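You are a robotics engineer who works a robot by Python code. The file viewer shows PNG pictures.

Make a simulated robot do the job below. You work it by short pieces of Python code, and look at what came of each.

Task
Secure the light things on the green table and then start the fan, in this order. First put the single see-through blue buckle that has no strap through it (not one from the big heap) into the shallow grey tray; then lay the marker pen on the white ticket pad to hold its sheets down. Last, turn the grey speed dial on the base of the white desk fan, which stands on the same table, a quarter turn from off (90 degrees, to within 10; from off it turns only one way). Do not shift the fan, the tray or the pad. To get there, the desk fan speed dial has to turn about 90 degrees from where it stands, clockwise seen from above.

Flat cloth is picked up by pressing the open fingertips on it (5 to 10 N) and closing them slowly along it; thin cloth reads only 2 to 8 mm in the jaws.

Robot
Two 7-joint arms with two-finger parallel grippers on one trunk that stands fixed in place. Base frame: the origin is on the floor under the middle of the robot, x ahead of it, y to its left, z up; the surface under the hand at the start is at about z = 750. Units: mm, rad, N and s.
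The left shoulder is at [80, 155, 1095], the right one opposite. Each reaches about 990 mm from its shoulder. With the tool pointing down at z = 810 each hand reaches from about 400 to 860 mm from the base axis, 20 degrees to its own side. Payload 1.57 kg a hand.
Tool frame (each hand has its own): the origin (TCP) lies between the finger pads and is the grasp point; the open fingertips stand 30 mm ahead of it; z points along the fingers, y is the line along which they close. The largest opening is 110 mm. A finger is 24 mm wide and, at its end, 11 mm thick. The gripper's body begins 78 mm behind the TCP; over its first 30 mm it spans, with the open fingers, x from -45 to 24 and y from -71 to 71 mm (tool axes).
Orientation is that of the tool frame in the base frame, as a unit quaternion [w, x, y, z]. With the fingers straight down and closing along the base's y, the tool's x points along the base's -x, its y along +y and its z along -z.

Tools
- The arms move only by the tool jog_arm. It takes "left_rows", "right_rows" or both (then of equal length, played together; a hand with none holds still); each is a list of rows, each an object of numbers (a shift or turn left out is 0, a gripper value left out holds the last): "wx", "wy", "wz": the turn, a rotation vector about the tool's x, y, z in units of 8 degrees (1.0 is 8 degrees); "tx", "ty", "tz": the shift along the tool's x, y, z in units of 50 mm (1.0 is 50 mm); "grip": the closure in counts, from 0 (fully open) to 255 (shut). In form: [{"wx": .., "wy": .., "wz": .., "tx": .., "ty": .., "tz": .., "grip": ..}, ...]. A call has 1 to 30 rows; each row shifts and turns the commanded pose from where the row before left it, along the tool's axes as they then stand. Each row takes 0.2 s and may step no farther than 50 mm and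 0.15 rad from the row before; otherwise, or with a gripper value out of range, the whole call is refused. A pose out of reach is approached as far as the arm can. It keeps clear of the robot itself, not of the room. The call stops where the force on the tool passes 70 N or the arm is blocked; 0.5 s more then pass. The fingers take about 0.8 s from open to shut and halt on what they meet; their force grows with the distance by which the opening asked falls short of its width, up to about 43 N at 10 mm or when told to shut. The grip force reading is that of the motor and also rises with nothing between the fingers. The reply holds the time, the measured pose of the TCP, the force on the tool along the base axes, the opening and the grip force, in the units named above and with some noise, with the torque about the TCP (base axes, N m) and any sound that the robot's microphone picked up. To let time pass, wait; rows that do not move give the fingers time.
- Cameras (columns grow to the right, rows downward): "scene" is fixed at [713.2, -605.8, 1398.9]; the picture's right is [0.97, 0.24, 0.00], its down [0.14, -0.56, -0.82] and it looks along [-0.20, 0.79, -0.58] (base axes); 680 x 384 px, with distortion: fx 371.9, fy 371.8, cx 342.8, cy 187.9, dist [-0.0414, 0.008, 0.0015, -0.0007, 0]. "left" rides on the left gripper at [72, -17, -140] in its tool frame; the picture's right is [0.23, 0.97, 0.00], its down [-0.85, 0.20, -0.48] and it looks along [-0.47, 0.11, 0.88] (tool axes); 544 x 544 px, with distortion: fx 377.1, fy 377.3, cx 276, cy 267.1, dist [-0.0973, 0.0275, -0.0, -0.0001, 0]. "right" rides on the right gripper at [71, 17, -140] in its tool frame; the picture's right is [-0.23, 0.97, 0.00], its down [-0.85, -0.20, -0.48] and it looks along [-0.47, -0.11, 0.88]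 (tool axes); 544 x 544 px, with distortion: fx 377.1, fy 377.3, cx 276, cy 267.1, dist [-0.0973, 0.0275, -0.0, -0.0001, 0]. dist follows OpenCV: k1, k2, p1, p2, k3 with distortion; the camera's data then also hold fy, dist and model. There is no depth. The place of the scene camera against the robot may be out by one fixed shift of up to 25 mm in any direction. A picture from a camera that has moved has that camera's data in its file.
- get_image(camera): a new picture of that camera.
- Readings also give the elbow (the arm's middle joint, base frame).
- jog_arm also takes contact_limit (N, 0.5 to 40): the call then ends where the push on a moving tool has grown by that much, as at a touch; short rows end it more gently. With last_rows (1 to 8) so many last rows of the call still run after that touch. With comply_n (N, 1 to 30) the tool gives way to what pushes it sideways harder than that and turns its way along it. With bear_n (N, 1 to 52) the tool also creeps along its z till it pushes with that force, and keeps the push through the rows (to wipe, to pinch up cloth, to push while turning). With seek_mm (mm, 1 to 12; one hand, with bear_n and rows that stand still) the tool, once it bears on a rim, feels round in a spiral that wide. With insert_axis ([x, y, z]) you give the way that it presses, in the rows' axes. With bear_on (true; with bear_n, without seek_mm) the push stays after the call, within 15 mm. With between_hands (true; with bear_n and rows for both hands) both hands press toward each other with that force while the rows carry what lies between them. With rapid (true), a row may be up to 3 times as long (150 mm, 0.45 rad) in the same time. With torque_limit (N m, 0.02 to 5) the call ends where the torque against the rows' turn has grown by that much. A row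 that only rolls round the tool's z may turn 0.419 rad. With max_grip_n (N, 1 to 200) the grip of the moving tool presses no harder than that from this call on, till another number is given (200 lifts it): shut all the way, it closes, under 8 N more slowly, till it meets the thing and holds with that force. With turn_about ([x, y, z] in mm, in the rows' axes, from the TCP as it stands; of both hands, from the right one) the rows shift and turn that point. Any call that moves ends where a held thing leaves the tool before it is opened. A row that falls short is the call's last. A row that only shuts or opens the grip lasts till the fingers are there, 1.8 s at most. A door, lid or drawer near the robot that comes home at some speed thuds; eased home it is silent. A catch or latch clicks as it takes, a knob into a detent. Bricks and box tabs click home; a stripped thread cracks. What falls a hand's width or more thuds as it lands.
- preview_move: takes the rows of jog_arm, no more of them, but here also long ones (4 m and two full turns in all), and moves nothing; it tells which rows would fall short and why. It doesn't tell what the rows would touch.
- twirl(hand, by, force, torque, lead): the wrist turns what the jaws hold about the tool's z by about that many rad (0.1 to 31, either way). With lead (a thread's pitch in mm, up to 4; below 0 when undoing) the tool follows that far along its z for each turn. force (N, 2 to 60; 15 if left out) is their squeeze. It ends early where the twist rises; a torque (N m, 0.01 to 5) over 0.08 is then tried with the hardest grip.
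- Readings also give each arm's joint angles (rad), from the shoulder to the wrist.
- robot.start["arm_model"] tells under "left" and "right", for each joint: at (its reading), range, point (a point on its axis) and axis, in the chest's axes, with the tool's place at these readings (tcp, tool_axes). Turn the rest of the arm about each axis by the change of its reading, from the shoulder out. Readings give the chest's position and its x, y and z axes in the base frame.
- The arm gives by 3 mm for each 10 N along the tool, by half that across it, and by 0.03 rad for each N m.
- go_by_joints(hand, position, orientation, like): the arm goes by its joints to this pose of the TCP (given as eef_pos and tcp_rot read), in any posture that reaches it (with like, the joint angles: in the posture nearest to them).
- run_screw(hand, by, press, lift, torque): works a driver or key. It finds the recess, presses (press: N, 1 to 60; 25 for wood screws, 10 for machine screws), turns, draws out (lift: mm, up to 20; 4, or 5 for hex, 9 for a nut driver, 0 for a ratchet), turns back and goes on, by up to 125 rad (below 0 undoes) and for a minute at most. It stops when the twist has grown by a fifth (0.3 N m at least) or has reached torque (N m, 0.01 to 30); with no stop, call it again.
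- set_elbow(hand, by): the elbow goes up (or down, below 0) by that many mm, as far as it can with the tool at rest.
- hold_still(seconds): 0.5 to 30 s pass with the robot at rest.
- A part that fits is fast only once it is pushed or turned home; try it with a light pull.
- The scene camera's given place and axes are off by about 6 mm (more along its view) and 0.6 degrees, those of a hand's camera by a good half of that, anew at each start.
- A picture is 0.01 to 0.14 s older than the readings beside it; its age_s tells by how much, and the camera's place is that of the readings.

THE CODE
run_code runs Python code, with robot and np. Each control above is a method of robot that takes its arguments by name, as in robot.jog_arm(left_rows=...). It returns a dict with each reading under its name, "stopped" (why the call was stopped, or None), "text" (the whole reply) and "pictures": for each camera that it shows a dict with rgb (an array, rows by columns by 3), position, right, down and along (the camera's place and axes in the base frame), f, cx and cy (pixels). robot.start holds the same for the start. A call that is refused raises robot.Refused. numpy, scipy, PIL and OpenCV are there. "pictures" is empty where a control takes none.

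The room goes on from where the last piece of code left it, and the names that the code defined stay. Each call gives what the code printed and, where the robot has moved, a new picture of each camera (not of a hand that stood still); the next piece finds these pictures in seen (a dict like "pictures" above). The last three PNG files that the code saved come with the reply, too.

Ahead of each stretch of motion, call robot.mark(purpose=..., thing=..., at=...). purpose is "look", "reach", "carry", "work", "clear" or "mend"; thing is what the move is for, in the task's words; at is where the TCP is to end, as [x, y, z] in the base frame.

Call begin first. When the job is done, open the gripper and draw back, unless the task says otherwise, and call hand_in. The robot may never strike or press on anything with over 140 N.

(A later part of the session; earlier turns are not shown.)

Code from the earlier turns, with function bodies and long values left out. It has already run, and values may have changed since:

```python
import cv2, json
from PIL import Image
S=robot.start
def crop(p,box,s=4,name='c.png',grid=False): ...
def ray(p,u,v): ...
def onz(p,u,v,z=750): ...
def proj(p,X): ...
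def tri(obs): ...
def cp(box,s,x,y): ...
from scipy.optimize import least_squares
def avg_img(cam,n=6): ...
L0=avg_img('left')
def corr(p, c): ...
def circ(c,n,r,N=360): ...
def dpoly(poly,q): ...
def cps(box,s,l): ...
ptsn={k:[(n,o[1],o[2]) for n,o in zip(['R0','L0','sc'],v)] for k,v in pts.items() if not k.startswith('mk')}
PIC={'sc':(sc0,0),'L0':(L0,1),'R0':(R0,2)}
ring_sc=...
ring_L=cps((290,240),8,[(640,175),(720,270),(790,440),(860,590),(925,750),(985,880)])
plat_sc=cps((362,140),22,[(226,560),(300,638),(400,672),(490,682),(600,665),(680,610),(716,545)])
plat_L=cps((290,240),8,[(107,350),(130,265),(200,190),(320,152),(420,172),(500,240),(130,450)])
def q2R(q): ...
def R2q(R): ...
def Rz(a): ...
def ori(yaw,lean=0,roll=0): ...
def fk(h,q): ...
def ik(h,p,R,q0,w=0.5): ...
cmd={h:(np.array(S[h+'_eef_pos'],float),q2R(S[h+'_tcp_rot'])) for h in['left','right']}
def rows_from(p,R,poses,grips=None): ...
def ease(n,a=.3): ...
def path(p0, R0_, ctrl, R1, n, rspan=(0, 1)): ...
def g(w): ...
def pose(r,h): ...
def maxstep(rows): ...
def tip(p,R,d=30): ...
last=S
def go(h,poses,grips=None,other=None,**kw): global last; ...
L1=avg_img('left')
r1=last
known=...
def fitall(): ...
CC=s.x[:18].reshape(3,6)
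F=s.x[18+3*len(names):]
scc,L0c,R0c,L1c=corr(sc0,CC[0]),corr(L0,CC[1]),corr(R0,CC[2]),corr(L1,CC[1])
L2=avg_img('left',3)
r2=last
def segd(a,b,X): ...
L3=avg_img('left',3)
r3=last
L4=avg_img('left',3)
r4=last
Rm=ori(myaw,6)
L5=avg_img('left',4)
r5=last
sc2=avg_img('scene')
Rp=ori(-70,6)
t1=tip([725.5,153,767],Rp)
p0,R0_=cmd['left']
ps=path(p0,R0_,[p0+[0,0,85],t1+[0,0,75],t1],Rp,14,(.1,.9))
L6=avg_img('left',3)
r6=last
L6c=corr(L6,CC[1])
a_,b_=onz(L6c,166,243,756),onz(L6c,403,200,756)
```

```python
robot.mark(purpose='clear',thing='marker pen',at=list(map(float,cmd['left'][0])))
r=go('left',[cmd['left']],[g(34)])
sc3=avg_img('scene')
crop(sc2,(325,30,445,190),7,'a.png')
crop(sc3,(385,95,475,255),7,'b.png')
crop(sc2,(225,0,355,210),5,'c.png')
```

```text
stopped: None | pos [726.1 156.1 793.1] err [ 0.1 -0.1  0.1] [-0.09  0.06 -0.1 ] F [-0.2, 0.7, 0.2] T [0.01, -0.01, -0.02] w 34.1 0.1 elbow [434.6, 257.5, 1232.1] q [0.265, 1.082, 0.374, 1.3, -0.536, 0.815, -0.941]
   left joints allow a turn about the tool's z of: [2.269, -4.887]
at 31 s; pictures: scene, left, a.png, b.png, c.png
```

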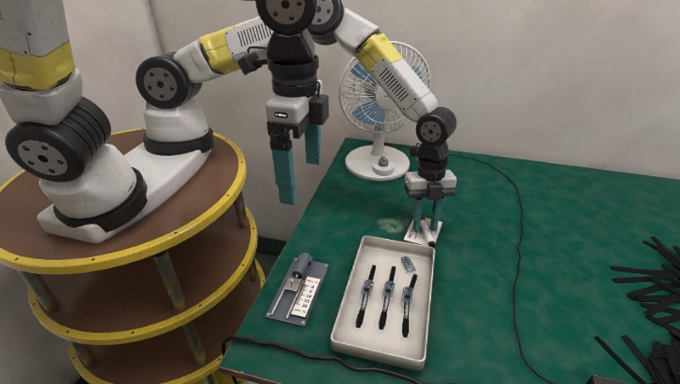

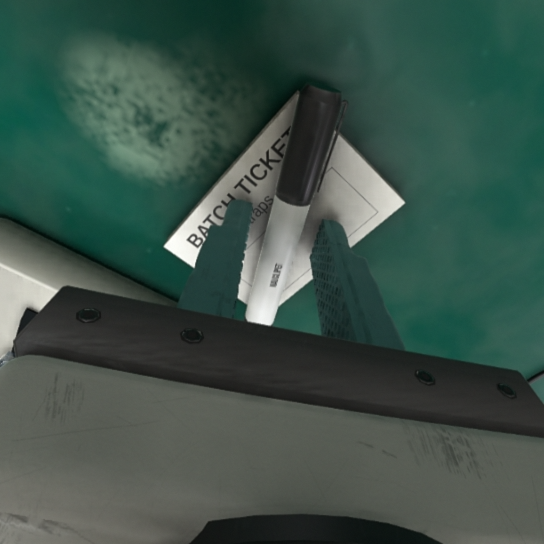

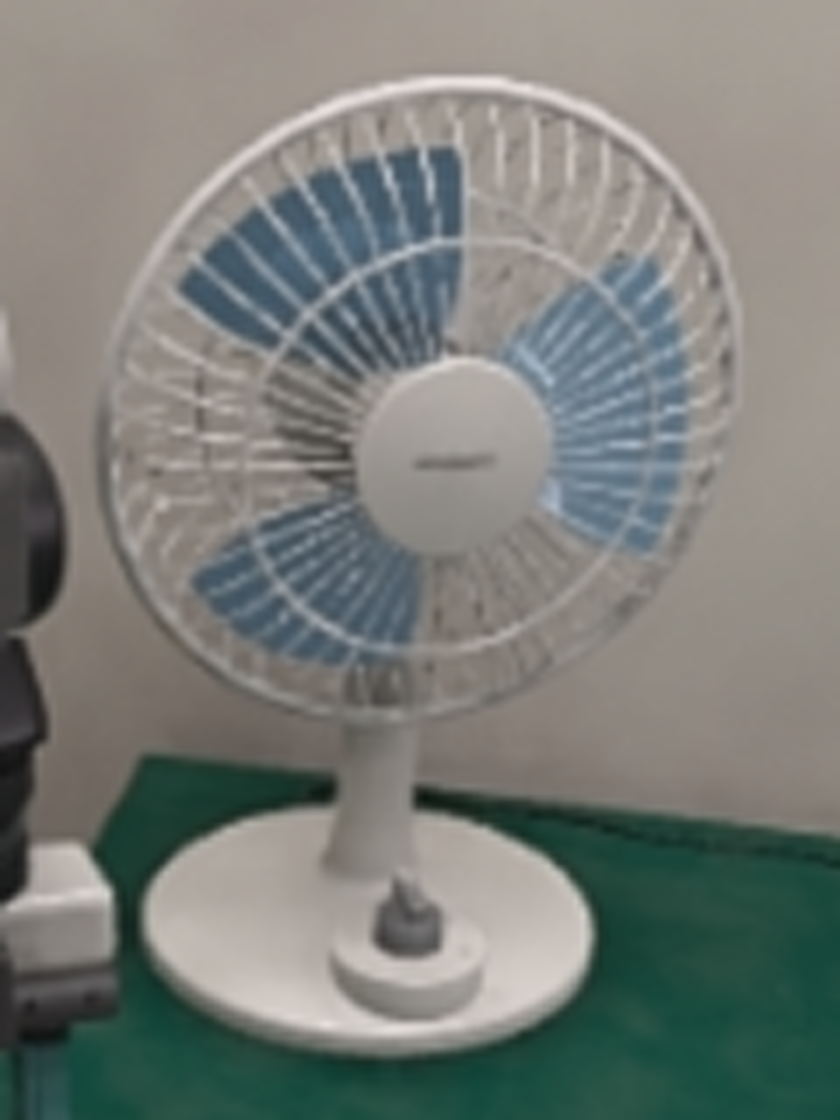

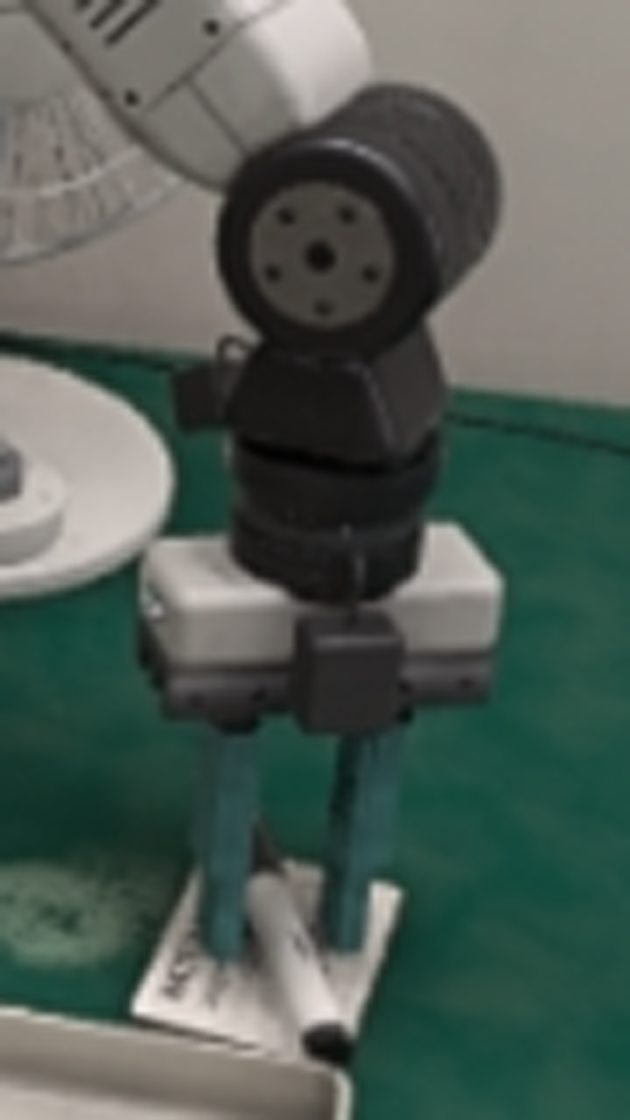

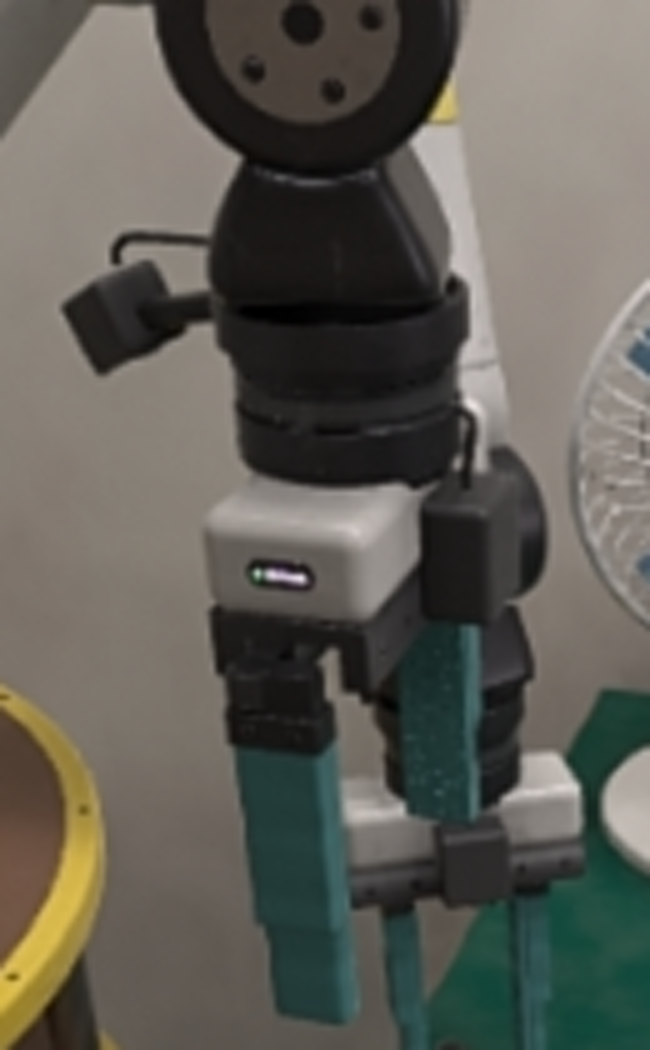

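```python
def boxpts(x,y,z,st=6):
    ax=[np.linspace(a,b,max(2,int(abs(b-a)/st)+1)) for a,b in(x,y,z)]
    G=np.stack(np.meshgrid(*ax,indexing='ij'),-1);m=np.ones(G.shape[:3],bool);m[1:-1,1:-1,1:-1]=False
    return G[m]
def cylpts(a,b,r,n=24):
    a=np.array(a,float);b=np.array(b,float)
    return np.concatenate([circ(a+(b-a)*t,b-a,r,n) for t in np.linspace(0,1,max(2,int(np.linalg.norm(b-a)/12)))])
Mc=np.array([[.23,.97,0],[-.85,.2,-.48],[-.47,.11,.88]])
def handparts(w):
    return dict(fing=np.r_[boxpts((-12,12),(w/2,w/2+17),(-78,30)),boxpts((-12,12),(-w/2-17,-w/2),(-78,30))],
      body=boxpts((-24,24),(-71,71),(-122,-78)),box=boxpts((-46,-24),(-22,22),(-135,-80)),cyl=cylpts([0,0,-120],[0,0,-215],40),
      cam=boxpts((-16,16),(-16,16),(-30,1))@Mc+[72,-17,-140])
FC=F[:3].copy();FAZ=F[3];DC=np.array([F[6],F[7]])
def dcage(X):
    fn=np.array([np.cos(np.radians(FAZ)),np.sin(np.radians(FAZ)),0]);d=(X-FC)@fn;rr=np.linalg.norm(X-FC-d[:,None]*fn,axis=1)
    prof=np.array([[0,38],[85,36],[112,32],[128,20],[136,7],[136,-8],[125,-28],[90,-45],[50,-50],[50,-140],[0,-140]],np.float32)
    return np.array([-cv2.pointPolygonTest(prof,(float(a),float(b)),True) for a,b in zip(rr,d)])
MK=(np.array([703,217,768.]),np.array([750,89,768.]))
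def clear(p,R,q,w=20):
    P={k:v@R.T+p for k,v in handparts(w).items()}
    J=fk('left',q)[2];ax=np.cross(J[5]-J[4],R[:,2]);ax/=np.linalg.norm(ax)
    P['drum']=cylpts(J[5]-ax*48,J[5]+ax*48,44);u=(J[5]-J[4])/np.linalg.norm(J[5]-J[4]);P['fore']=cylpts(J[4]-u*110,J[5]-u*45,52)
    c={k:dcage(v).min() for k,v in P.items()};m={k:segd(*MK,v)-11 for k,v in P.items()};t={k:v[:,2].min()-750 for k,v in P.items()}
    return [(min(d,key=d.get),round(min(d.values()))) for d in(c,m,t)]
qn=np.array(last['left_joint angles'])
for a0,th,zc in [(-63,76,815),(-63,80,815),(-48,72,803),(-48,76,803)]:
    print('==',a0,th)
    q=qn.copy();R=ori(a0,-th);p=tip([*DC,zc],R,17)
    for p_,R_ in path(*cmd['left'],[p],R,8): q,e=ik('left',p_,R_,q)
    for a in np.linspace(a0,a0-92,7):
        R=ori(a,-th);p=tip([*DC,zc],R,17);q,e=ik('left',p,R,q);print(round(a),q,round(e,1),fk('left',q)[2][3].round(),clear(p,R,q))
```

```text
== -63 76
-63 [-0.07  1.35 -0.28  1.23 -0.97  1.53 -0.56] 0.0 [ 472.  146. 1147.] [('fing', 52), ('cyl', 51), ('box', 44)]
-78 [-0.15  1.27 -0.31  1.52 -1.18  1.32 -0.41] 0.0 [ 463.  121. 1184.] [('fing', 52), ('body', 75), ('box', 44)]
-94 [-0.22  1.21 -0.34  1.77 -1.46  1.18 -0.21] 0.0 [ 455.  103. 1208.] [('fing', 51), ('body', 81), ('box', 44)]
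-109 [-0.24  1.19 -0.38  1.99 -1.83  1.14  0.04] 0.0 [ 451.   98. 1219.] [('fing', 49), ('body', 107), ('box', 44)]
-124 [-0.21  1.18 -0.42  2.16 -2.23  1.23  0.28] 0.0 [ 453.  112. 1218.] [('cam', 47), ('body', 132), ('box', 44)]
-140 [-0.15  1.21 -0.5   2.27 -2.61  1.41  0.43] 0.0 [ 459.  135. 1205.] [('cam', 27), ('body', 161), ('box', 44)]
-155 [-0.38  1.57 -0.93  2.31 -2.83  1.49  0.98] 0.0 [ 456.   35. 1090.] [('cam', 13), ('fing', 184), ('box', 44)]
== -63 80
-63 [-0.08  1.4  -0.3   1.18 -0.98  1.58 -0.56] 0.0 [ 473.  140. 1129.] [('fing', 51), ('drum', 36), ('box', 37)]
-78 [-0.17  1.31 -0.32  1.49 -1.18  1.37 -0.4 ] 0.0 [ 466.  114. 1167.] [('fing', 51), ('drum', 66), ('box', 37)]
-94 [-0.24  1.26 -0.36  1.75 -1.45  1.23 -0.19] 0.0 [ 458.   93. 1190.] [('fing', 51), ('body', 76), ('box', 37)]
-109 [-0.27  1.24 -0.4   1.97 -1.8   1.19  0.07] 0.0 [ 454.   85. 1200.] [('fing', 50), ('body', 104), ('box', 37)]
-124 [-0.25  1.25 -0.45  2.14 -2.18  1.28  0.32] 0.0 [ 457.   94. 1197.] [('fing', 48), ('body', 130), ('box', 37)]
-140 [-0.19  1.29 -0.54  2.25 -2.55  1.46  0.49] 0.0 [ 464.  113. 1179.] [('cam', 38), ('body', 160), ('box', 37)]
-155 [-0.21  1.43 -0.75  2.29 -2.83  1.64  0.71] 0.0 [ 470.  106. 1130.] [('cam', 25), ('fing', 184), ('box', 37)]
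== -48 72
-48 [ 0.04  1.44 -0.22  0.91 -0.83  1.73 -0.63] 0.0 [ 474.  183. 1103.] [('fing', 63), ('drum', 45), ('fing', 38)]
-63 [-0.04  1.32 -0.23  1.25 -0.99  1.49 -0.53] 0.0 [ 470.  158. 1155.] [('fing', 64), ('cyl', 54), ('fing', 38)]
-79 [-0.12  1.24 -0.26  1.54 -1.21  1.29 -0.4 ] 0.0 [ 463.  136. 1191.] [('fing', 64), ('body', 74), ('fing', 38)]
-94 [-0.17  1.19 -0.3   1.79 -1.5   1.15 -0.21] 0.0 [ 455.  120. 1215.] [('fing', 62), ('body', 81), ('fing', 38)]
-109 [-0.19  1.16 -0.33  2.   -1.87  1.12  0.03] 0.0 [ 450.  119. 1227.] [('fing', 60), ('body', 106), ('fing', 38)]
-125 [-0.15  1.15 -0.37  2.17 -2.28  1.21  0.23] 0.0 [ 451.  136. 1228.] [('cam', 41), ('body', 131), ('fing', 38)]
-140 [-0.08  1.17 -0.44  2.27 -2.67  1.37  0.36] 0.0 [ 455.  162. 1218.] [('cam', 22), ('body', 161), ('fing', 38)]
== -48 76
-48 [ 0.04  1.5  -0.24  0.84 -0.85  1.79 -0.65] 0.0 [ 474.  178. 1082.] [('fing', 63), ('drum', 30), ('box', 32)]
-63 [-0.05  1.37 -0.25  1.21 -1.01  1.54 -0.54] 0.0 [ 473.  151. 1138.] [('fing', 64), ('cyl', 41), ('box', 32)]
-79 [-0.13  1.28 -0.27  1.51 -1.21  1.34 -0.39] 0.0 [ 466.  129. 1175.] [('fing', 64), ('body', 67), ('box', 32)]
-94 [-0.19  1.23 -0.31  1.76 -1.49  1.2  -0.19] 0.0 [ 459.  111. 1198.] [('fing', 63), ('body', 75), ('box', 32)]
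-109 [-0.21  1.21 -0.35  1.98 -1.85  1.17  0.05] 0.0 [ 455.  106. 1209.] [('fing', 61), ('body', 103), ('box', 32)]
-125 [-0.18  1.21 -0.4   2.14 -2.24  1.26  0.28] 0.0 [ 457.  118. 1207.] [('cam', 51), ('body', 129), ('box', 32)]
-140 [-0.13  1.24 -0.48  2.25 -2.61  1.43  0.43] 0.0 [ 462.  140. 1193.] [('cam', 32), ('body', 159), ('box', 32)]
at 31 s; pictures: none, as the robot has not moved
```

```python
for a0,th in [(-63,80),(-63,83),(-66,80)]:
    R=ori(a0,-th);pg=tip([*DC,815],R,17);pre=pg-R[:,2]*55+[0,0,12]
    p0,R0_=cmd['left']
    seq=path(p0,R0_,[p0+[0,0,90],pre-R[:,2]*60+[0,0,20],pre],R,12,(.15,1))+[(pg,R)]
    for a in np.linspace(a0,a0-96,17)[1:]:
        R=ori(a,-th);seq.append((tip([*DC,815],R,17),R))
    print(a0,th,robot.preview_move(left_rows=rows_from(p0,R0_,seq))['text'])
print('ridge near end',tri([(scc,*cp((362,140),22,503,420)),(L0c,*cp((290,240),8,252,436))]))
print('ridge far end',tri([(scc,*cp((362,140),22,452,312)),(L0c,*cp((290,240),8,425,400))]))
print('knob top',tri([(scc,*cp((362,140),22,472,450)),(L0c,*cp((290,240),8,330,388))]))
a_,b_=onz(L0c,*cp((290,240),8,255,420),812),onz(L0c,*cp((290,240),8,395,392),812);print(np.degrees(np.arctan2(*(a_-b_)[1::-1])))
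print('column front',onz(scc,*cp((362,140),22,350,355),780))
```

```text
-63 80 every row is in reach
-63 83 every row is in reach
-66 80 every row is in reach
ridge near end (array([583.29, 387.07, 811.82]), [1.6, 1.6])
ridge far end (array([571.27, 411.37, 813.03]), [2.5, 2.5])
knob top (array([578.32, 399.54, 799.57]), [0.8, 0.8])
-63.53344279616704
column front [552.77 455.87 780.  ]
at 31 s; pictures: scene
```

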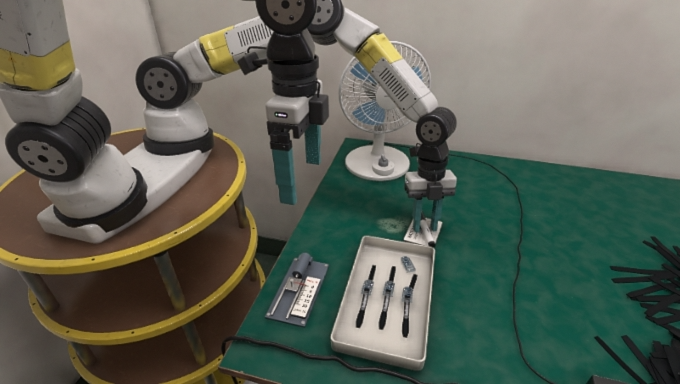

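```python
a0,th=-63.4,80
Rg=ori(a0,-th);pg=tip([*DC,815],Rg,17);pre=pg-Rg[:,2]*45+[0,0,8]
p0,R0_=cmd['left']
ps=path(p0,R0_,[p0+[0,0,100],pre-Rg[:,2]*70+[0,0,15],pre],Rg,17,(.1,1))
rows=rows_from(p0,R0_,ps);print(maxstep(rows),robot.preview_move(left_rows=rows)['text'])
q=qn.copy();cl=[]
for p_,R_ in ps:
    q,e=ik('left',p_,R_,q);cl.append(clear(p_,R_,q,34));print(p_.round(),cl[-1])
assert maxstep(rows)[1]<8.5 and min(c[0][1] for c in cl)>25 and min(c[1][1] for c in cl)>3
robot.mark(purpose='reach',thing='grey speed dial of the desk fan',at=list(map(float,pg)))
r=go('left',ps)
```

```text
(np.float64(19.90574574086588), np.float64(7.217725041257807)) every row is in reach
[726. 156. 796.] [('fore', 100), ('fing', 5), ('fing', 15)]
[726. 157. 805.] [('fore', 103), ('fing', 6), ('fing', 24)]
[724. 160. 818.] [('fore', 106), ('fing', 15), ('fing', 37)]
[719. 166. 834.] [('fore', 129), ('fing', 27), ('fing', 53)]
[711. 178. 847.] [('fore', 150), ('fing', 37), ('fing', 65)]
[700. 193. 855.] [('fore', 165), ('fing', 44), ('fing', 72)]
[690. 209. 859.] [('cam', 173), ('fing', 48), ('fing', 76)]
[679. 226. 861.] [('cam', 177), ('fing', 53), ('fing', 78)]
[668. 242. 861.] [('fing', 160), ('fing', 65), ('fing', 79)]
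[657. 259. 859.] [('fing', 139), ('fing', 80), ('fing', 78)]
[646. 276. 856.] [('fing', 120), ('box', 93), ('fing', 77)]
[636. 292. 852.] [('fing', 103), ('box', 78), ('fing', 75)]
[626. 309. 847.] [('fing', 87), ('box', 65), ('fing', 73)]
[618. 323. 842.] [('fing', 75), ('box', 57), ('fing', 71)]
[611. 335. 838.] [('fing', 66), ('box', 47), ('box', 63)]
[607. 342. 835.] [('fing', 60), ('box', 39), ('box', 55)]
[606. 344. 834.] [('fing', 59), ('box', 36), ('box', 52)]
stopped: None | pos [608.8 345.2 833.8] err [2.66 0.7  0.03] [ 0.07  0.14 -0.04] F [-0.1, 0.0, -0.3] T [0.0, 0.02, 0.02] w 34.1 0.1 elbow [471.5, 122.5, 1133.4] q [-0.122, 1.395, -0.265, 1.121, -0.976, 1.665, -0.592]
   left joints allow a turn about the tool's z of: [2.443, -4.363]
at 35 s; pictures: scene, left
```

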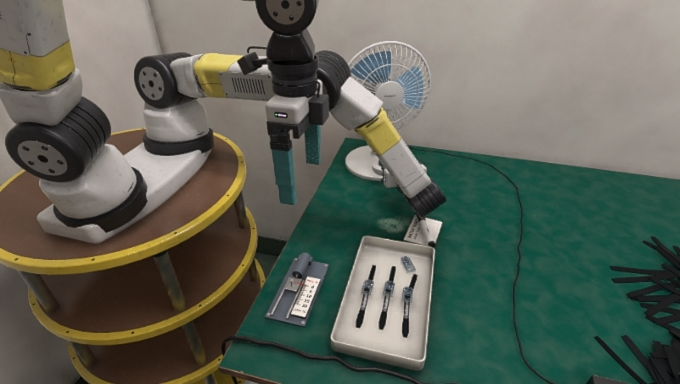

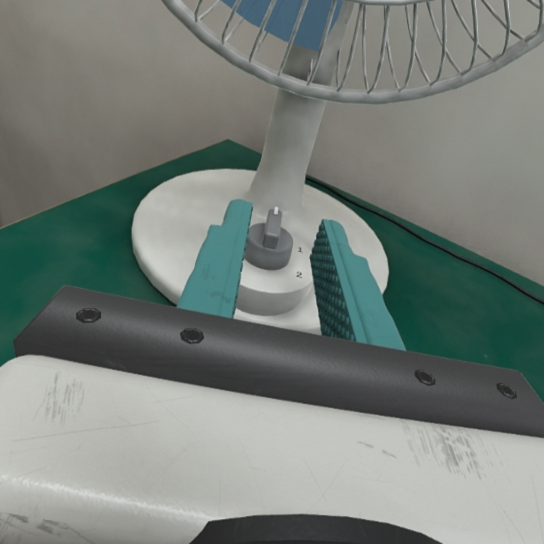

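```python
L7=avg_img('left',6);r7=last;L7c=corr(L7,CC[1]);sc4=avg_img('scene')
crop(L7,(225,185,335,325),8,'a.png')
def overlay(p,curves,box,s,name):
    x0,y0,x1,y1=box
    c=cv2.resize(np.ascontiguousarray(p['rgb'][y0:y1,x0:x1]),None,fx=s,fy=s,interpolation=cv2.INTER_CUBIC)
    for X in curves:
        u=((proj(p,X)-[x0,y0]+.5)*s-.5).round().astype(np.int32);cv2.polylines(c,[u],False,(255,0,0),1)
    Image.fromarray(c).save(name)
fn=np.array([np.cos(np.radians(FAZ)),np.sin(np.radians(FAZ)),0])
rg=circ(FC,fn,F[5]);
overlay(L7c,[rg[rg[:,2]<960],circ([*DC,F[8]],[0,0,1],F[9]),circ([*DC,799.5],[0,0,1],14.5)],(110,0,544,350),2.5,'b.png')
print(proj(L7c,[[403,617.6,748]]))
```

```text
[[228.73 140.58]]
at 35 s; pictures: a.png, b.png
```

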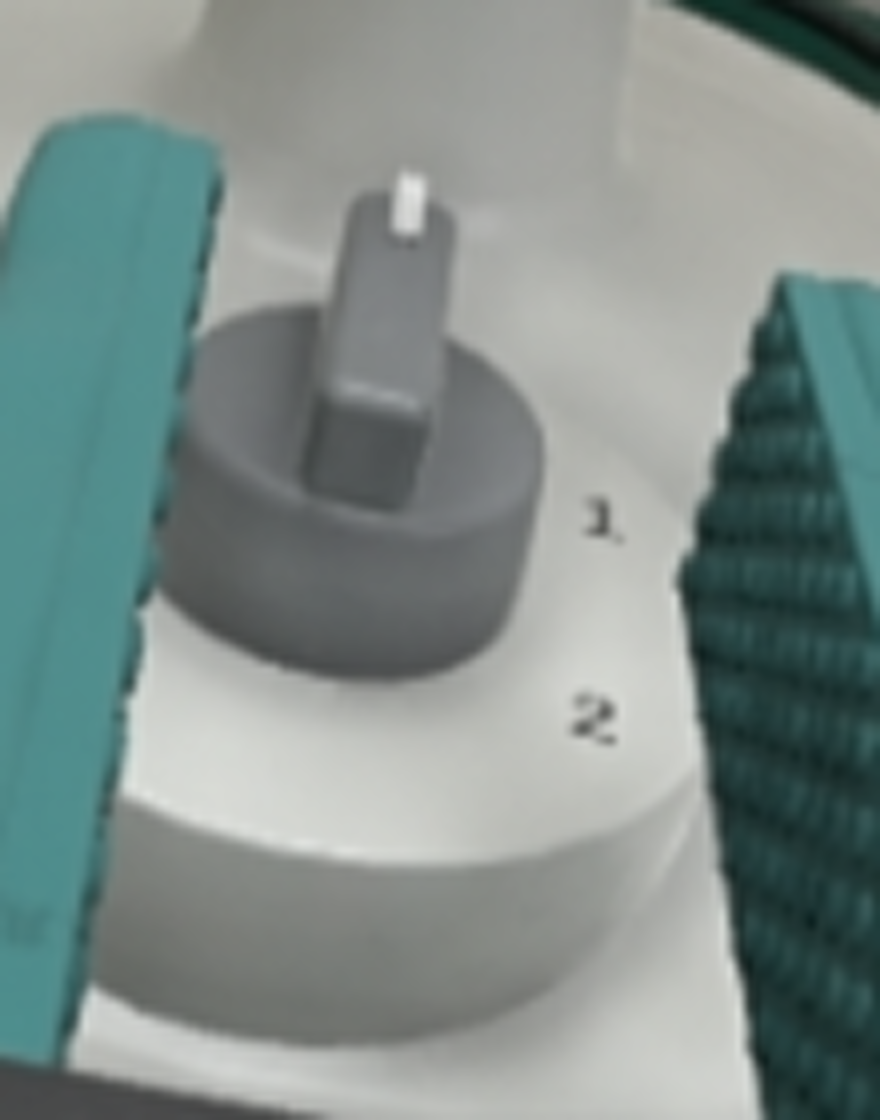

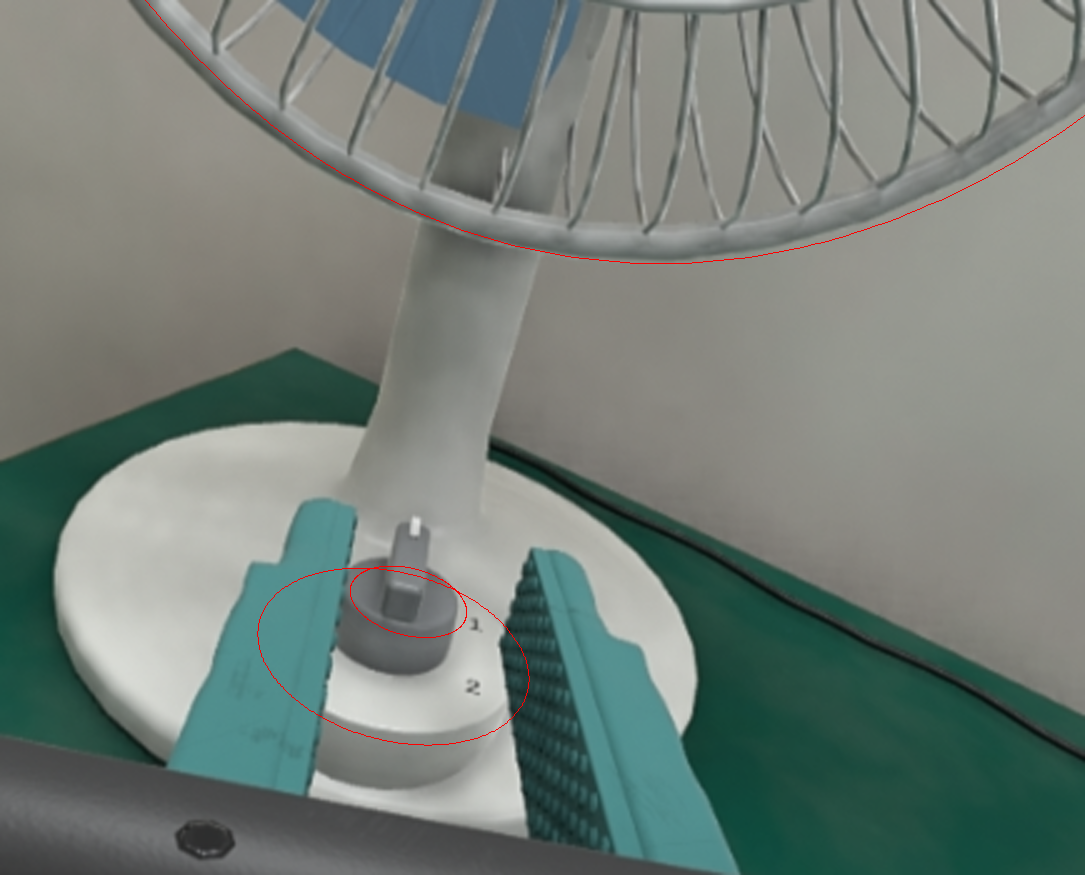

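```python
D7=(225,185)
PIC.update(L2=(L2,1),L3=(L3,1),L4=(L4,1),L5=(L5,1),L6=(L6,1),L7=(L7,1))
pt2={k:list(v) for k,v in ptsn.items()}
pt2['padc']+=[('L3',358,75),('L4',*cp((370,0),4,73,314)),('L5',472,361),('L6',166,243)]
pt2['pad2']+=[('L2',354,36),('L6',403,200)]
pt2['tc1']+=[('L7',*cp((110,0),2.5,295,348))]
pt2['strap1']+=[('L3',155,143),('L4',138,158)];pt2['strap2']+=[('L3',225,184),('L4',224,205)]
pt2['screwB']+=[('L5',146.5,296)]
cv_={'plat':[('sc',plat_sc),('L0',plat_L),('L7',cps(D7,8,[(130,795),(230,835),(330,858),(430,866),(530,854),(620,824),(690,772)]))],
 'ktop':[('L7',cps(D7,8,[(210,335),(260,308),(315,303),(455,342),(510,385),(542,450),(515,510),(450,533),(350,522),(270,492),(205,440)])),('L0',cps((290,240),8,[(243,385),(265,338),(330,312),(390,332),(300,460),(345,464)]))],
 'kbot':[('L7',cps(D7,8,[(170,602),(230,645),(300,672),(380,680),(450,667),(495,635)])),('L0',cps((290,240),8,[(230,340),(262,285),(325,262),(385,284),(410,325)]))]}
ring_7=cps((110,0),2.5,[(145,0),(280,120),(420,203),(560,240),(650,246),(800,228),(950,165),(1080,95)])
def fit2():
    names=list(pt2);nL=[n for n in PIC if n[0]=='L']
    X0=[tri([(PIC[n][0],u,v) for n,u,v in pt2[k]])[0] for k in names]
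    x0=np.r_[CC.ravel(),np.zeros(6*len(nL)),np.ravel(X0),F[:10],802,14.8];o=18+6*len(nL)
    def cams(x):
        c=x[:18].reshape(3,6);e=dict(zip(nL,x[18:o].reshape(-1,6)))
        return {n:corr(p,c[i]+e.get(n,0)) for n,(p,i) in PIC.items()}
    def res(x):
        c=x[:18].reshape(3,6);cam=cams(x)
        X=x[o:o+3*len(names)].reshape(-1,3);f=x[o+3*len(names):]
        r=[c[0,:3]/14,c[0,3:]/.4,c[1,:3]/2.5,c[1,3:]/.3,c[2,:3]/2.5,c[2,3:]/.3,(x[18:o].reshape(-1,6)/[.8,.8,.8,.15,.15,.15]).ravel()]
        for k,Xk in zip(names,X):
            for n,u,v in pt2[k]: r.append((proj(cam[n],Xk)[0]-[u,v])/(1.2 if k[:2]=='tc' else .8))
        for n,Xk,uv,sg in known: r.append((proj(cam[n] if n=='sc' else corr(PIC[n][0],c[1]),Xk)[0]-uv)/sg)
        az,el=np.radians(f[3:5]);nrm=[np.cos(az)*np.cos(el),np.sin(az)*np.cos(el),np.sin(el)]
        rg=circ(f[:3],nrm,f[5]);r+= [dpoly(proj(cam['sc'],rg),ring_sc)/.7,dpoly(proj(cam['L0'],rg),ring_L)/4,dpoly(proj(cam['L7'],rg),ring_7)/3]
        for k,(z,rad) in dict(plat=(f[8],f[9]),ktop=(f[10],f[11]),kbot=(f[8],f[11])).items():
            for n,qq in cv_[k]: r.append(dpoly(proj(cam[n],circ([f[6],f[7],z],[0,0,1],rad,120)),qq)/.7)
        Z=dict(zip(names,X[:,2]))
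        r.append([(Z['tc1']-750)/2,(Z['tc2']-750)/2,(Z['s3']-Z['screwA']),(Z['s4']-Z['screwA']),(Z['screwB']-Z['screwA']),(Z['strap1']-754)/1.5,Z['padc']-Z['pad2'],(Z['padc']-758.5)/1.5])
        return np.concatenate(r)
    s=least_squares(res,x0,loss='soft_l1',max_nfev=25)
    return s,cams(s.x),dict(zip(names,s.x[o:o+3*len(names)].reshape(-1,3))),s.x[o+3*len(names):]
s2,cam2,X2,F2=fit2();print(s2.x[:18].reshape(3,6),s2.cost,F2);print(s2.x[18:66].reshape(-1,6))
for k,v in X2.items(): print(k,v)
c7=cam2['L7']
for z in [810,812,814]:
    a_,b_=onz(c7,*cp(D7,8,380,400),z),onz(c7,*cp(D7,8,408,195),z);print(z,a_,b_,(a_+b_)/2,np.degrees(np.arctan2(*(a_-b_)[1::-1])))
print(onz(c7,*cp(D7,8,305,492),F2[10]),onz(c7,*cp(D7,8,412,512),F2[10]))
for u in [(602,520),(594,718)]:
    X=onz(c7,*cp(D7,8,*u),F2[8]);print(X,np.degrees(np.arctan2(X[1]-F2[7],X[0]-F2[6])))
```

```text
[[-5.53 -3.29 17.06  0.23 -0.37 -0.23]
 [-3.18  1.41 -7.21 -0.05 -0.17 -0.  ]
 [-1.74  0.08 -2.75 -0.   -0.33  0.07]] 177.00219226029645 [ 566.58  425.55 1015.93  -64.29   -0.34  133.17  576.35  400.05  785.39   34.67  800.4    14.61]
[[ 0.02 -0.21 -0.16  0.06 -0.01  0.1 ]
 [ 0.07 -0.27 -0.32  0.04  0.    0.  ]
 [-0.13 -0.07 -0.02  0.01 -0.01 -0.01]
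 [-0.55  0.28 -0.08 -0.01 -0.1   0.01]
 [ 0.07 -0.36 -0.04  0.02  0.02 -0.02]
 [ 1.24  0.66  0.26 -0.1   0.12 -0.13]
 [ 0.65 -0.37 -0.34  0.05  0.07  0.02]
 [-0.04  0.39  0.13 -0.04 -0.    0.  ]]
screwA [442.92 -22.31 756.12]
screwB [514.93 -22.47 755.61]
strap1 [623.56   7.41 753.61]
tc1 [399.84 619.44 749.89]
tc2 [ 397.7  -301.66  746.93]
padc [678.88 106.95 759.31]
s3 [ 516.13 -180.1   756.2 ]
s4 [ 442.56 -179.53  756.34]
strap2 [668.3   15.03 754.31]
strap3 [716.85   4.22 757.46]
pad2 [768.97 198.04 759.24]
bk1 [859.64 263.67 759.81]
bk2 [845.05 274.63 764.29]
810 [581.58 388.93 810.  ] [568.73 416.37 810.  ] [575.15 402.65 810.  ] -64.8950028412046
812 [582.69 386.08 812.  ] [570.05 413.06 812.  ] [576.37 399.57 812.  ] -64.89500284120474
814 [583.8  383.23 814.  ] [571.37 409.76 814.  ] [577.58 396.49 814.  ] -64.89500284120464
[578.19 387.58 800.4 ] [585.37 391.5  800.4 ]
[590.78 423.08 785.39] 57.93679072305572
[602.02 398.65 785.39] -3.1151976248557514
at 35 s; pictures: none, as the robot has not moved
```

```python
_ls=least_squares
def least_squares(f,x0,**k):
    k.pop('loss',None);k.pop('max_nfev',None);return _ls(f,x0,max_nfev=15,x_scale='jac',**k)
s2,cam2,X2,F2=fit2();least_squares=_ls
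print(s2.x[:18].reshape(3,6),s2.cost,F2,s2.status)
print([(i,round(v,1)) for i,v in enumerate(s2.fun) if abs(v)>2],len(s2.fun))
for k,v in X2.items(): print(k,v)
c7=cam2['L7']
for z in [810,812,814]:
    a_,b_=onz(c7,*cp(D7,8,380,400),z),onz(c7,*cp(D7,8,408,195),z);print(z,a_,b_,(a_+b_)/2,np.degrees(np.arctan2(*(a_-b_)[1::-1])))
for u in [(602,520),(594,718)]:
    X=onz(c7,*cp(D7,8,*u),F2[8]);print(X,np.degrees(np.arctan2(X[1]-F2[7],X[0]-F2[6])))
```

```text
[[-21.   -29.07 -22.62  -1.09  -0.16   0.37]
 [ -0.2    6.24  -6.04   1.21  -0.85   0.22]
 [ -7.47  -3.58 -31.     0.46  -0.59   1.06]] 1386.8511316499632 [ 561.58  431.66 1020.56  -62.05    0.49  139.73  569.51  401.67  780.63   35.76  795.84   15.1 ] 2
[(1, np.float64(-2.1)), (3, np.float64(-2.7)), (7, np.float64(2.5)), (8, np.float64(-2.4)), (9, np.float64(4.0)), (10, np.float64(-2.8)), (12, np.float64(-3.0)), (14, np.float64(-12.4)), (17, np.float64(3.5)), (18, np.float64(3.9)), (20, np.float64(-5.0)), (21, np.float64(3.0)), (23, np.float64(7.4)), (38, np.float64(-3.0)), (40, np.float64(-2.1)), (43, np.float64(-3.1)), (44, np.float64(-3.7)), (45, np.float64(2.7)), (48, np.float64(12.8)), (49, np.float64(9.2)), (50, np.float64(13.7)), (51, np.float64(-6.3)), (52, np.float64(9.5)), (53, np.float64(-7.2)), (60, np.float64(-5.0)), (64, np.float64(-2.8)), (69, np.float64(-2.4)), (72, np.float64(-5.3)), (73, np.float64(-15.8)), (75, np.float64(-15.3)), (76, np.float64(-8.2)), (78, np.float64(19.1)), (79, np.float64(12.1)), (81, np.float64(2.5)), (82, np.float64(2.1)), (83, np.float64(9.6)), (84, np.float64(2.8)), (85, np.float64(2.4)), (86, np.float64(-3.4)), (93, np.float64(-2.5)), (94, np.float64(2.2)), (97, np.float64(-2.4)), (100, np.float64(2.9)), (101, np.float64(-5.2)), (102, np.float64(3.1)), (103, np.float64(8.1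)), (104, np.float64(2.1)), (108, np.float64(-10.1)), (109, np.float64(-5.4)), (120, np.float64(3.6)), (123, np.float64(3.4)), (133, np.float64(-3.1)), (150, np.float64(-4.1)), (220, np.float64(-2.4)), (221, np.float64(-2.2)), (234, np.float64(-2.3)), (238, np.float64(-7.0)), (240, np.float64(3.8))] 241
screwA [423.02 -23.86 750.55]
screwB [483.45 -26.28 749.3 ]
strap1 [618.8    3.84 743.5 ]
tc1 [391.38 619.17 752.36]
tc2 [ 369.55 -316.98  745.45]
padc [677.21 109.85 764.16]
s3 [ 496.44 -191.23  750.91]
s4 [ 418.49 -189.64  751.  ]
strap2 [666.82  12.33 744.77]
strap3 [713.79  -0.67 747.99]
pad2 [767.57 198.15 762.75]
bk1 [862.88 267.41 750.43]
bk2 [850.1  282.68 748.38]
810 [578.33 384.03 810.  ] [564.87 411.61 810.  ] [571.6  397.82 810.  ] -63.99210119341391
812 [579.56 381.11 812.  ] [566.33 408.23 812.  ] [572.95 394.67 812.  ] -63.992101193413845
814 [580.79 378.2  814.  ] [567.79 404.84 814.  ] [574.29 391.52 814.  ] -63.99210119341392
[583.95 425.54 780.63] 58.83901199988208
[596.01 400.24 780.63] -3.0743946235982587
at 35 s; pictures: none, as the robot has not moved
```

```python
pt2['screwA'].append(pt2['screwB'].pop())
def least_squares(f,x0,**k):
    k.pop('loss',None);k.pop('max_nfev',None);return _ls(f,x0,max_nfev=15,x_scale='jac',**k)
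s2,cam2,X2,F2=fit2();least_squares=_ls
print(s2.x[:18].reshape(3,6),s2.cost,F2,s2.status)
print([(i,round(float(v),1)) for i,v in enumerate(s2.fun) if abs(v)>2],len(s2.fun));print(s2.x[60:66])
c7=cam2['L7']
for z in [810,812,814]:
    a_,b_=onz(c7,*cp(D7,8,380,400),z),onz(c7,*cp(D7,8,408,195),z);print(z,a_,b_,(a_+b_)/2,np.degrees(np.arctan2(*(a_-b_)[1::-1])))
for u in [(602,520),(594,718)]:
    X=onz(c7,*cp(D7,8,*u),F2[8]);print(X,np.degrees(np.arctan2(X[1]-F2[7],X[0]-F2[6])))
```

```text
[[-4.79 -2.87 21.11  0.26 -0.35 -0.28]
 [-3.67  1.07 -6.61 -0.11 -0.12 -0.05]
 [-1.34  0.63 -0.11 -0.02 -0.32  0.03]] 31.81725513538491 [ 567.05  424.84 1015.28  -64.35   -0.34  132.57  576.85  399.19  786.24   34.54  801.04   14.54] 2
[(8, -2.6)] 241
[ 0.31  0.39  0.06 -0.06  0.03  0.03]
810 [581.71 388.99 810.  ] [568.94 416.31 810.  ] [575.33 402.65 810.  ] -64.95014504878051
812 [582.81 386.14 812.  ] [570.26 413.01 812.  ] [576.53 399.58 812.  ] -64.95014504878084
814 [583.91 383.3  814.  ] [571.57 409.71 814.  ] [577.74 396.5  814.  ] -64.9501450487807
[591.28 421.91 786.24] 57.59388886342368
[602.39 397.7  786.24] -3.3421196344084017
at 35 s; pictures: none, as the robot has not moved
```

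```python
FC=F2[:3].copy();FAZ=F2[3];DC=F2[6:8].copy();CL=s2.x[6:12].copy();scc=cam2['sc']
a0=-64.5;Rg=ori(a0,-th);GP=np.array([*DC,817.]);pg=tip(GP,Rg,17)
tgt=pg-[1.5,.5,0]
ps=path(*cmd['left'],[tgt],Rg,7)
r=go('left',ps,list(np.linspace(g(31),g(22),4))+[None]*3)
L8=avg_img('left',4);r8=last;L8c=corr(L8,CL)
p,R=pose(r8,'left');print('axis in tool',R.T@(GP-p))
overlay(L8c,[circ([*DC,F2[8]],[0,0,1],F2[9]),circ([*DC,F2[10]],[0,0,1],F2[11]),circ([*DC,F2[8]],[0,0,1],F2[11])],(200,180,360,340),6,'a.png')
```

```text
stopped: None | pos [585.1 382.7 821.9] err [ 2.54 -0.88  1.95] [0.21 0.38 0.17] F [0.6, -0.5, 0.7] T [-0.01, 0.03, -0.02] w 22.2 0.1 elbow [470.7, 142.1, 1141.0] q [-0.077, 1.367, -0.272, 1.243, -1.03, 1.574, -0.529]
   left joints allow a turn about the tool's z of: [2.443, -4.363]
axis in tool [-1.74 -0.27 18.99]
at 37 s; pictures: scene, left, a.png
```

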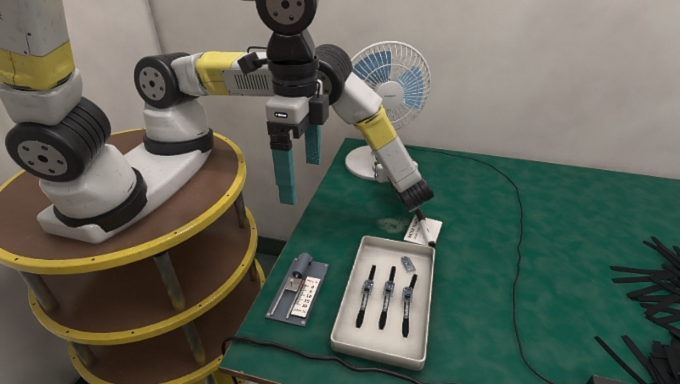

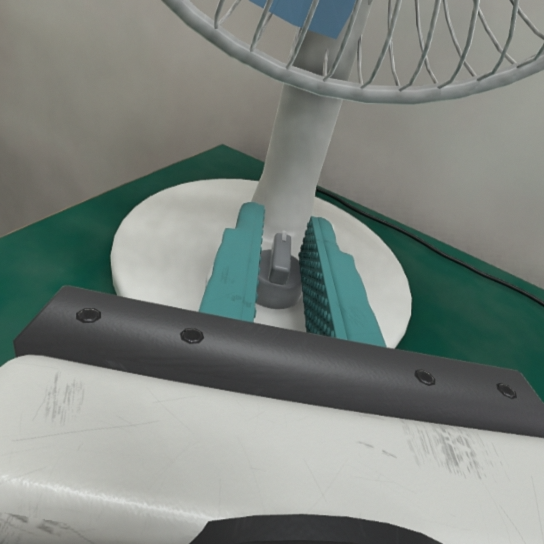

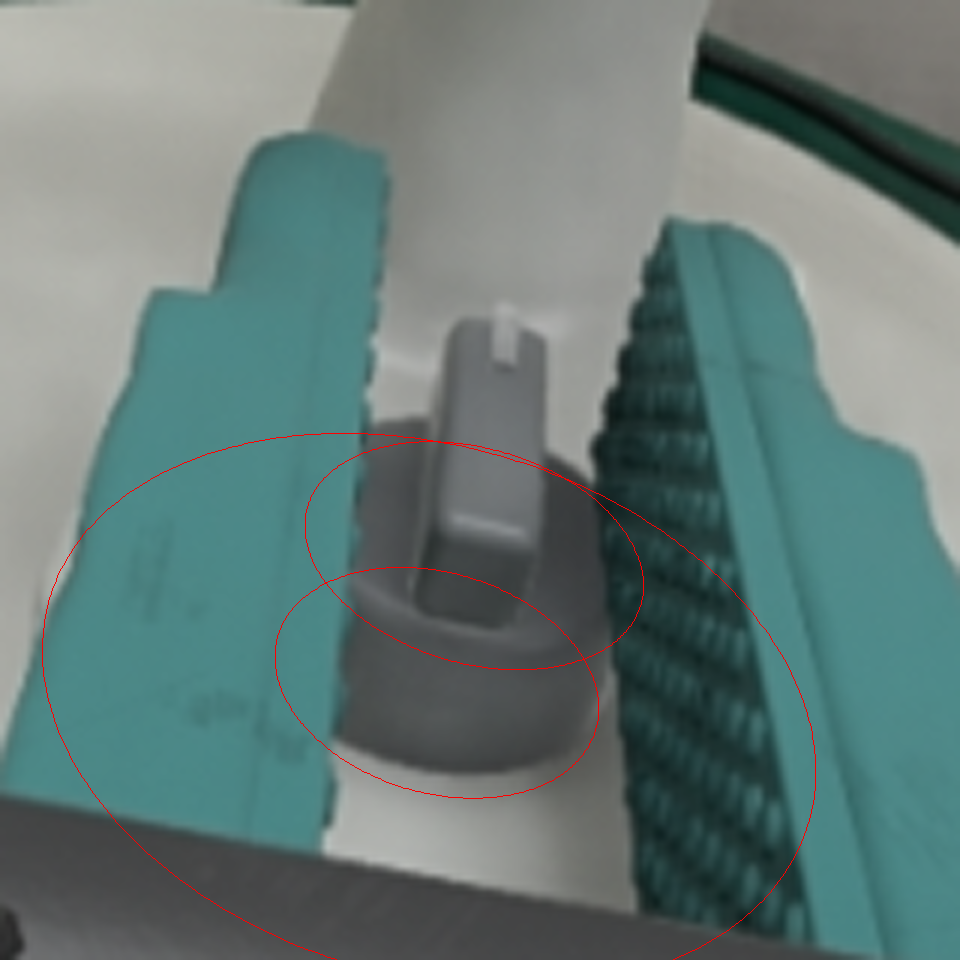

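```python
print(proj(L8c,X2['tc1']),proj(corr(L7,CL),X2['tc1']),cp((110,0),2.5,295,348))
crop(L8,(204,124,244,164),12,'a.png')
print(L8['position'],seen['left']['position'],L8['along'],seen['left']['along'])
rr=robot.get_image(camera='left');print(rr['text'])
p,R=pose(r8,'left')
print((proj(L8c,[p+R@np.array(v) for v in [(12,-11.1,30),(12,11.1,30),(-12,11.1,30),(-12,11.1,0)]])-[200,180]+.5)*6)
q=np.array(r8['left_joint angles'])
for a in np.linspace(0,-94,5):
    R_=Rz(a)@R;p_=GP+Rz(a)@(p-GP);q,e=ik('left',p_,R_,q);print(a,clear(p_,R_,q,10))
```

```text
[[222.98 145.12]] [[227.94 139.74]] (227.7, 138.9)
[622.5 263.8 915.6] [622.5 263.8 915.6] [-0.25  0.75 -0.61] [-0.25  0.75 -0.61]
taken
[[427.52 161.63]
 [692.63 220.27]
 [617.22 474.18]
 [641.06 659.14]]
0.0 [('fing', 51), ('drum', 42), ('box', 40)]
-23.5 [('fing', 51), ('body', 71), ('box', 40)]
-47.0 [('fing', 49), ('body', 111), ('box', 40)]
-70.5 [('cam', 44), ('body', 153), ('box', 40)]
-94.0 [('cam', 23), ('fing', 190), ('box', 40)]
at 37 s; pictures: a.png
```

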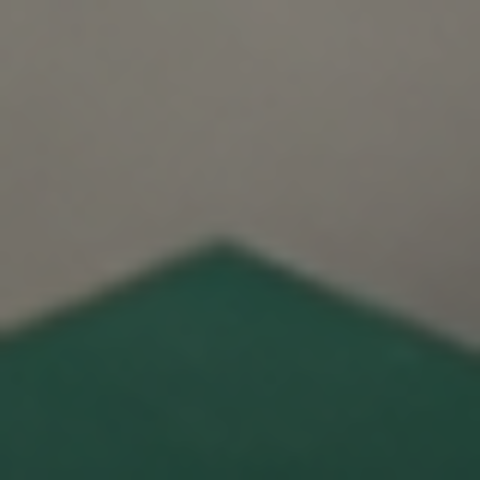

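```python
for nm,Lk,rk in [('0',L0,S),('1',L1,r1),('2',L2,r2),('3',L3,r3),('4',L4,r4),('5',L5,r5),('6',L6,r6),('7',L7,r7),('8',L8,r8)]:
    p,R=pose(rk,'left');print(nm,R.T@(Lk['position']-p),(R.T@Lk['along']*100),proj(corr(Lk,CL),[p+R@[12,0,30]]))
D8=(200,180)
kb=cps(D8,6,[(340,735),(400,762),(470,773),(540,765),(585,735)]);kt=cps(D8,6,[(375,420),(420,418),(555,455),(585,478),(360,590),(430,630),(510,645),(580,637)])
for zo in [0,1.5]:
    s_=least_squares(lambda x:np.r_[dpoly(proj(L8c,circ([*x,F2[8]+zo],[0,0,1],F2[11])),kb),dpoly(proj(L8c,circ([*x,F2[10]+zo],[0,0,1],F2[11])),kt)],DC)
    print(zo,s_.x,s_.cost,R.T@([*s_.x,817+zo]-p))
```

```text
0 [  71.78  -14.82 -139.89] [-46.64  10.6   87.83] [[287.1  209.01]]
1 [  73.83  -15.83 -138.49] [-46.65  10.9   87.78] [[287.09 213.94]]
2 [  72.91  -16.28 -139.  ] [-46.87  10.82  87.68] [[288.89 211.23]]
3 [  71.38  -16.12 -139.31] [-46.73  10.78  87.75] [[289.29 208.68]]
4 [  71.58  -15.84 -139.86] [-46.82  10.62  87.72] [[289.24 208.34]]
5 [  71.82  -16.89 -140.11] [-46.56  10.7   87.85] [[290.69 210.07]]
6 [  70.31  -17.86 -138.98] [-46.64  10.82  87.8 ] [[293.21 208.04]]
7 [  71.48  -18.52 -139.64] [-46.69  10.89  87.75] [[293.51 209.72]]
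8 [  71.62  -18.21 -137.31] [-46.74  10.87  87.74] [[293.   211.34]]
0 [575.53 401.71] 2.335734093836338 [-1.27 -0.37 21.8 ]
1.5 [575.98 400.  ] 1.684321067801499 [-0.08 -0.71 19.84]
at 37 s; pictures: none, as the robot has not moved
```

```python
p0,R0_=cmd['left']
r=go('left',[(p0+R0_[:,1]*1.0,R0_)]*2,[None,255],max_grip_n=20,comply_n=2.5)
L9=avg_img('left',3);r9=last
crop(L9,(200,180,360,340),6,'a.png')
```

```text
stopped: None | pos [585.2 384.4 820.8] err [1.74 0.39 0.85] [ 0.2   0.16 -0.34] F [1.4, 1.5, -0.8] T [-0.03, -0.06, -0.2] w 9.1 21.4 elbow [470.7, 142.1, 1141.0] q [-0.079, 1.367, -0.274, 1.244, -1.033, 1.569, -0.525]
   left joints allow a turn about the tool's z of: [2.443, -4.363]
at 38 s; pictures: scene, left, a.png
```

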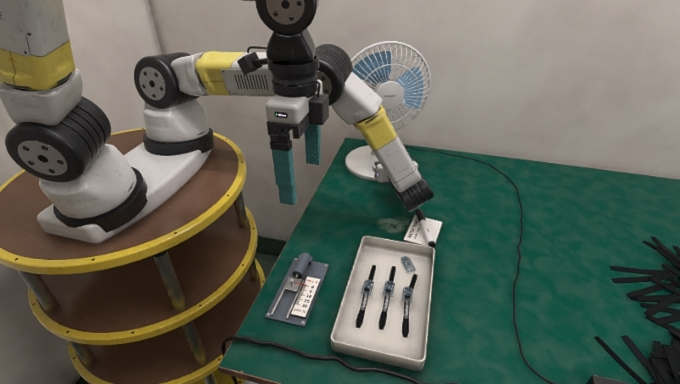

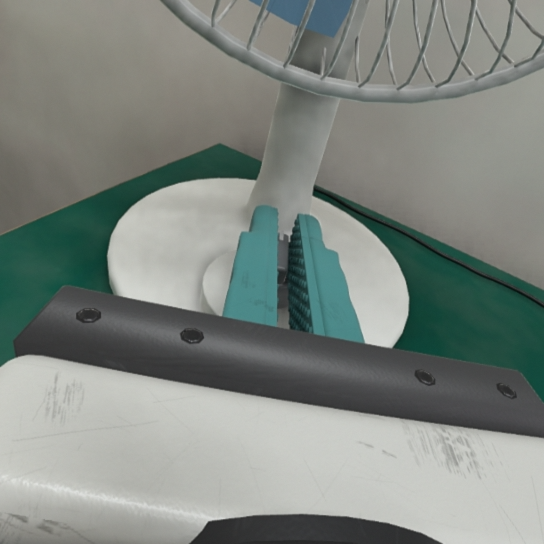

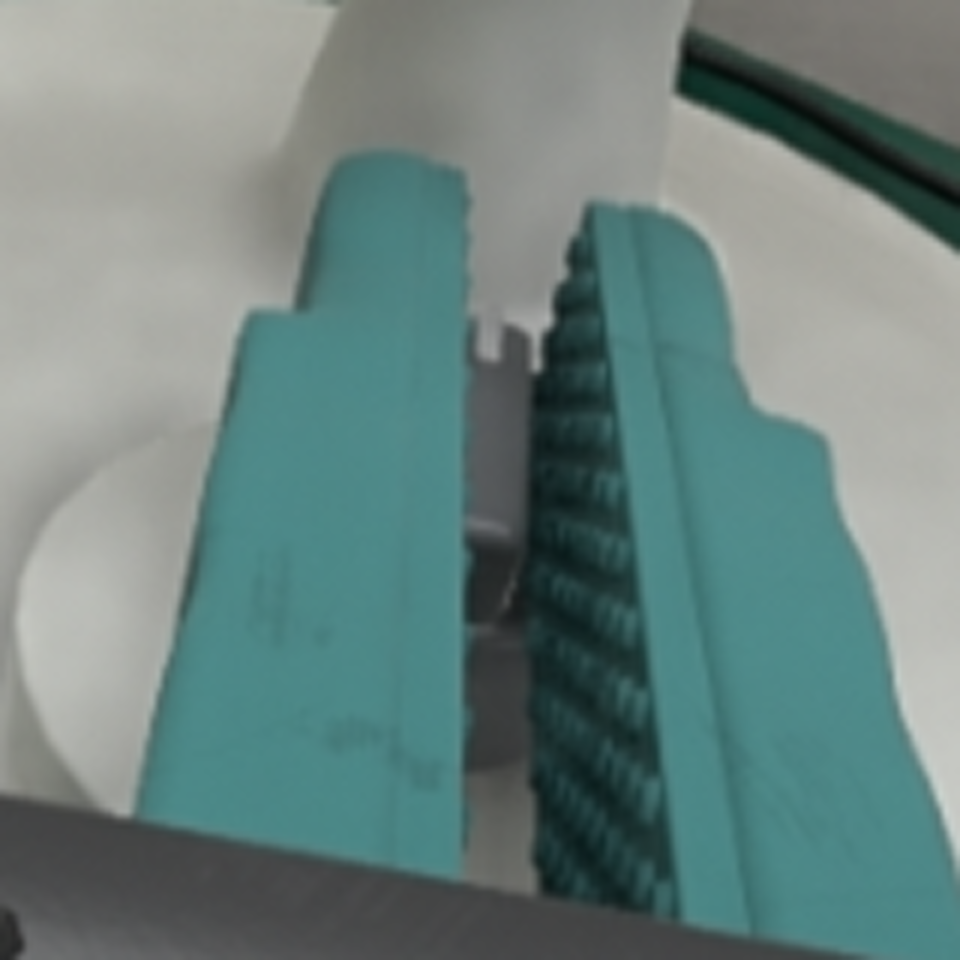

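```python
def yawof(R): return np.degrees(np.arctan2(-R[0,1],R[1,1]))
def turn(deg,n,ta=(0,0,18.5),**kw):
    global last
    p,R=pose(last,'left');w=R.T@np.array([0,0,-deg/n])/8
    rows=[dict(wx=float(w[0]),wy=float(w[1]),wz=float(w[2]))]*n
    r=robot.jog_arm(left_rows=rows,turn_about=list(ta),**kw);last=r
    p,R=pose(r,'left');cmd['left']=(p,R)
    print('\n'.join(l for l in r['text'].splitlines() if not l.startswith(('right','chest'))))
    print('yaw',yawof(R),'lean',np.degrees(np.arccos(-R[2,2])),'roll',np.degrees(np.arcsin(R[2,1])),'axis pt',p+R@np.array(ta),clear(p,R,np.array(r['left_joint angles']),10))
    return r
p,R=pose(r9,'left');print(yawof(R),p+R@[0,0,18.5])
robot.mark(purpose='work',thing='grey speed dial of the desk fan',at=list(map(float,GP+Rz(-90)@(p-GP))))
r=turn(30,10,comply_n=3)
```

```text
-64.83510150546732 [577.44 400.9  817.67]
time: 40.8
left_eef_pos: [576.2, 382.8, 819.6]
left_tcp_rot: [-0.435, 0.564, 0.517, 0.475]
left_contact_force: [3.5, 0.7, 0.1]
left_torque: [-0.03, -0.02, -0.04]
left_gripper_width: 9.1
left_grip_force: 21.1
left_joint angles: [-0.25, 1.253, -0.377, 1.782, -1.475, 1.211, -0.164]
left_elbow: [453.2, 89.2, 1196.6]
left joints allow a turn about the tool's z of: [2.793, -3.142]
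yaw -95.00177019071391 lean 80.18340321506996 roll 0.026922690529846582 axis pt [577.79 400.96 816.45] [('fing', 52), ('body', 79), ('box', 38)]
at 41 s; pictures: scene, left
```

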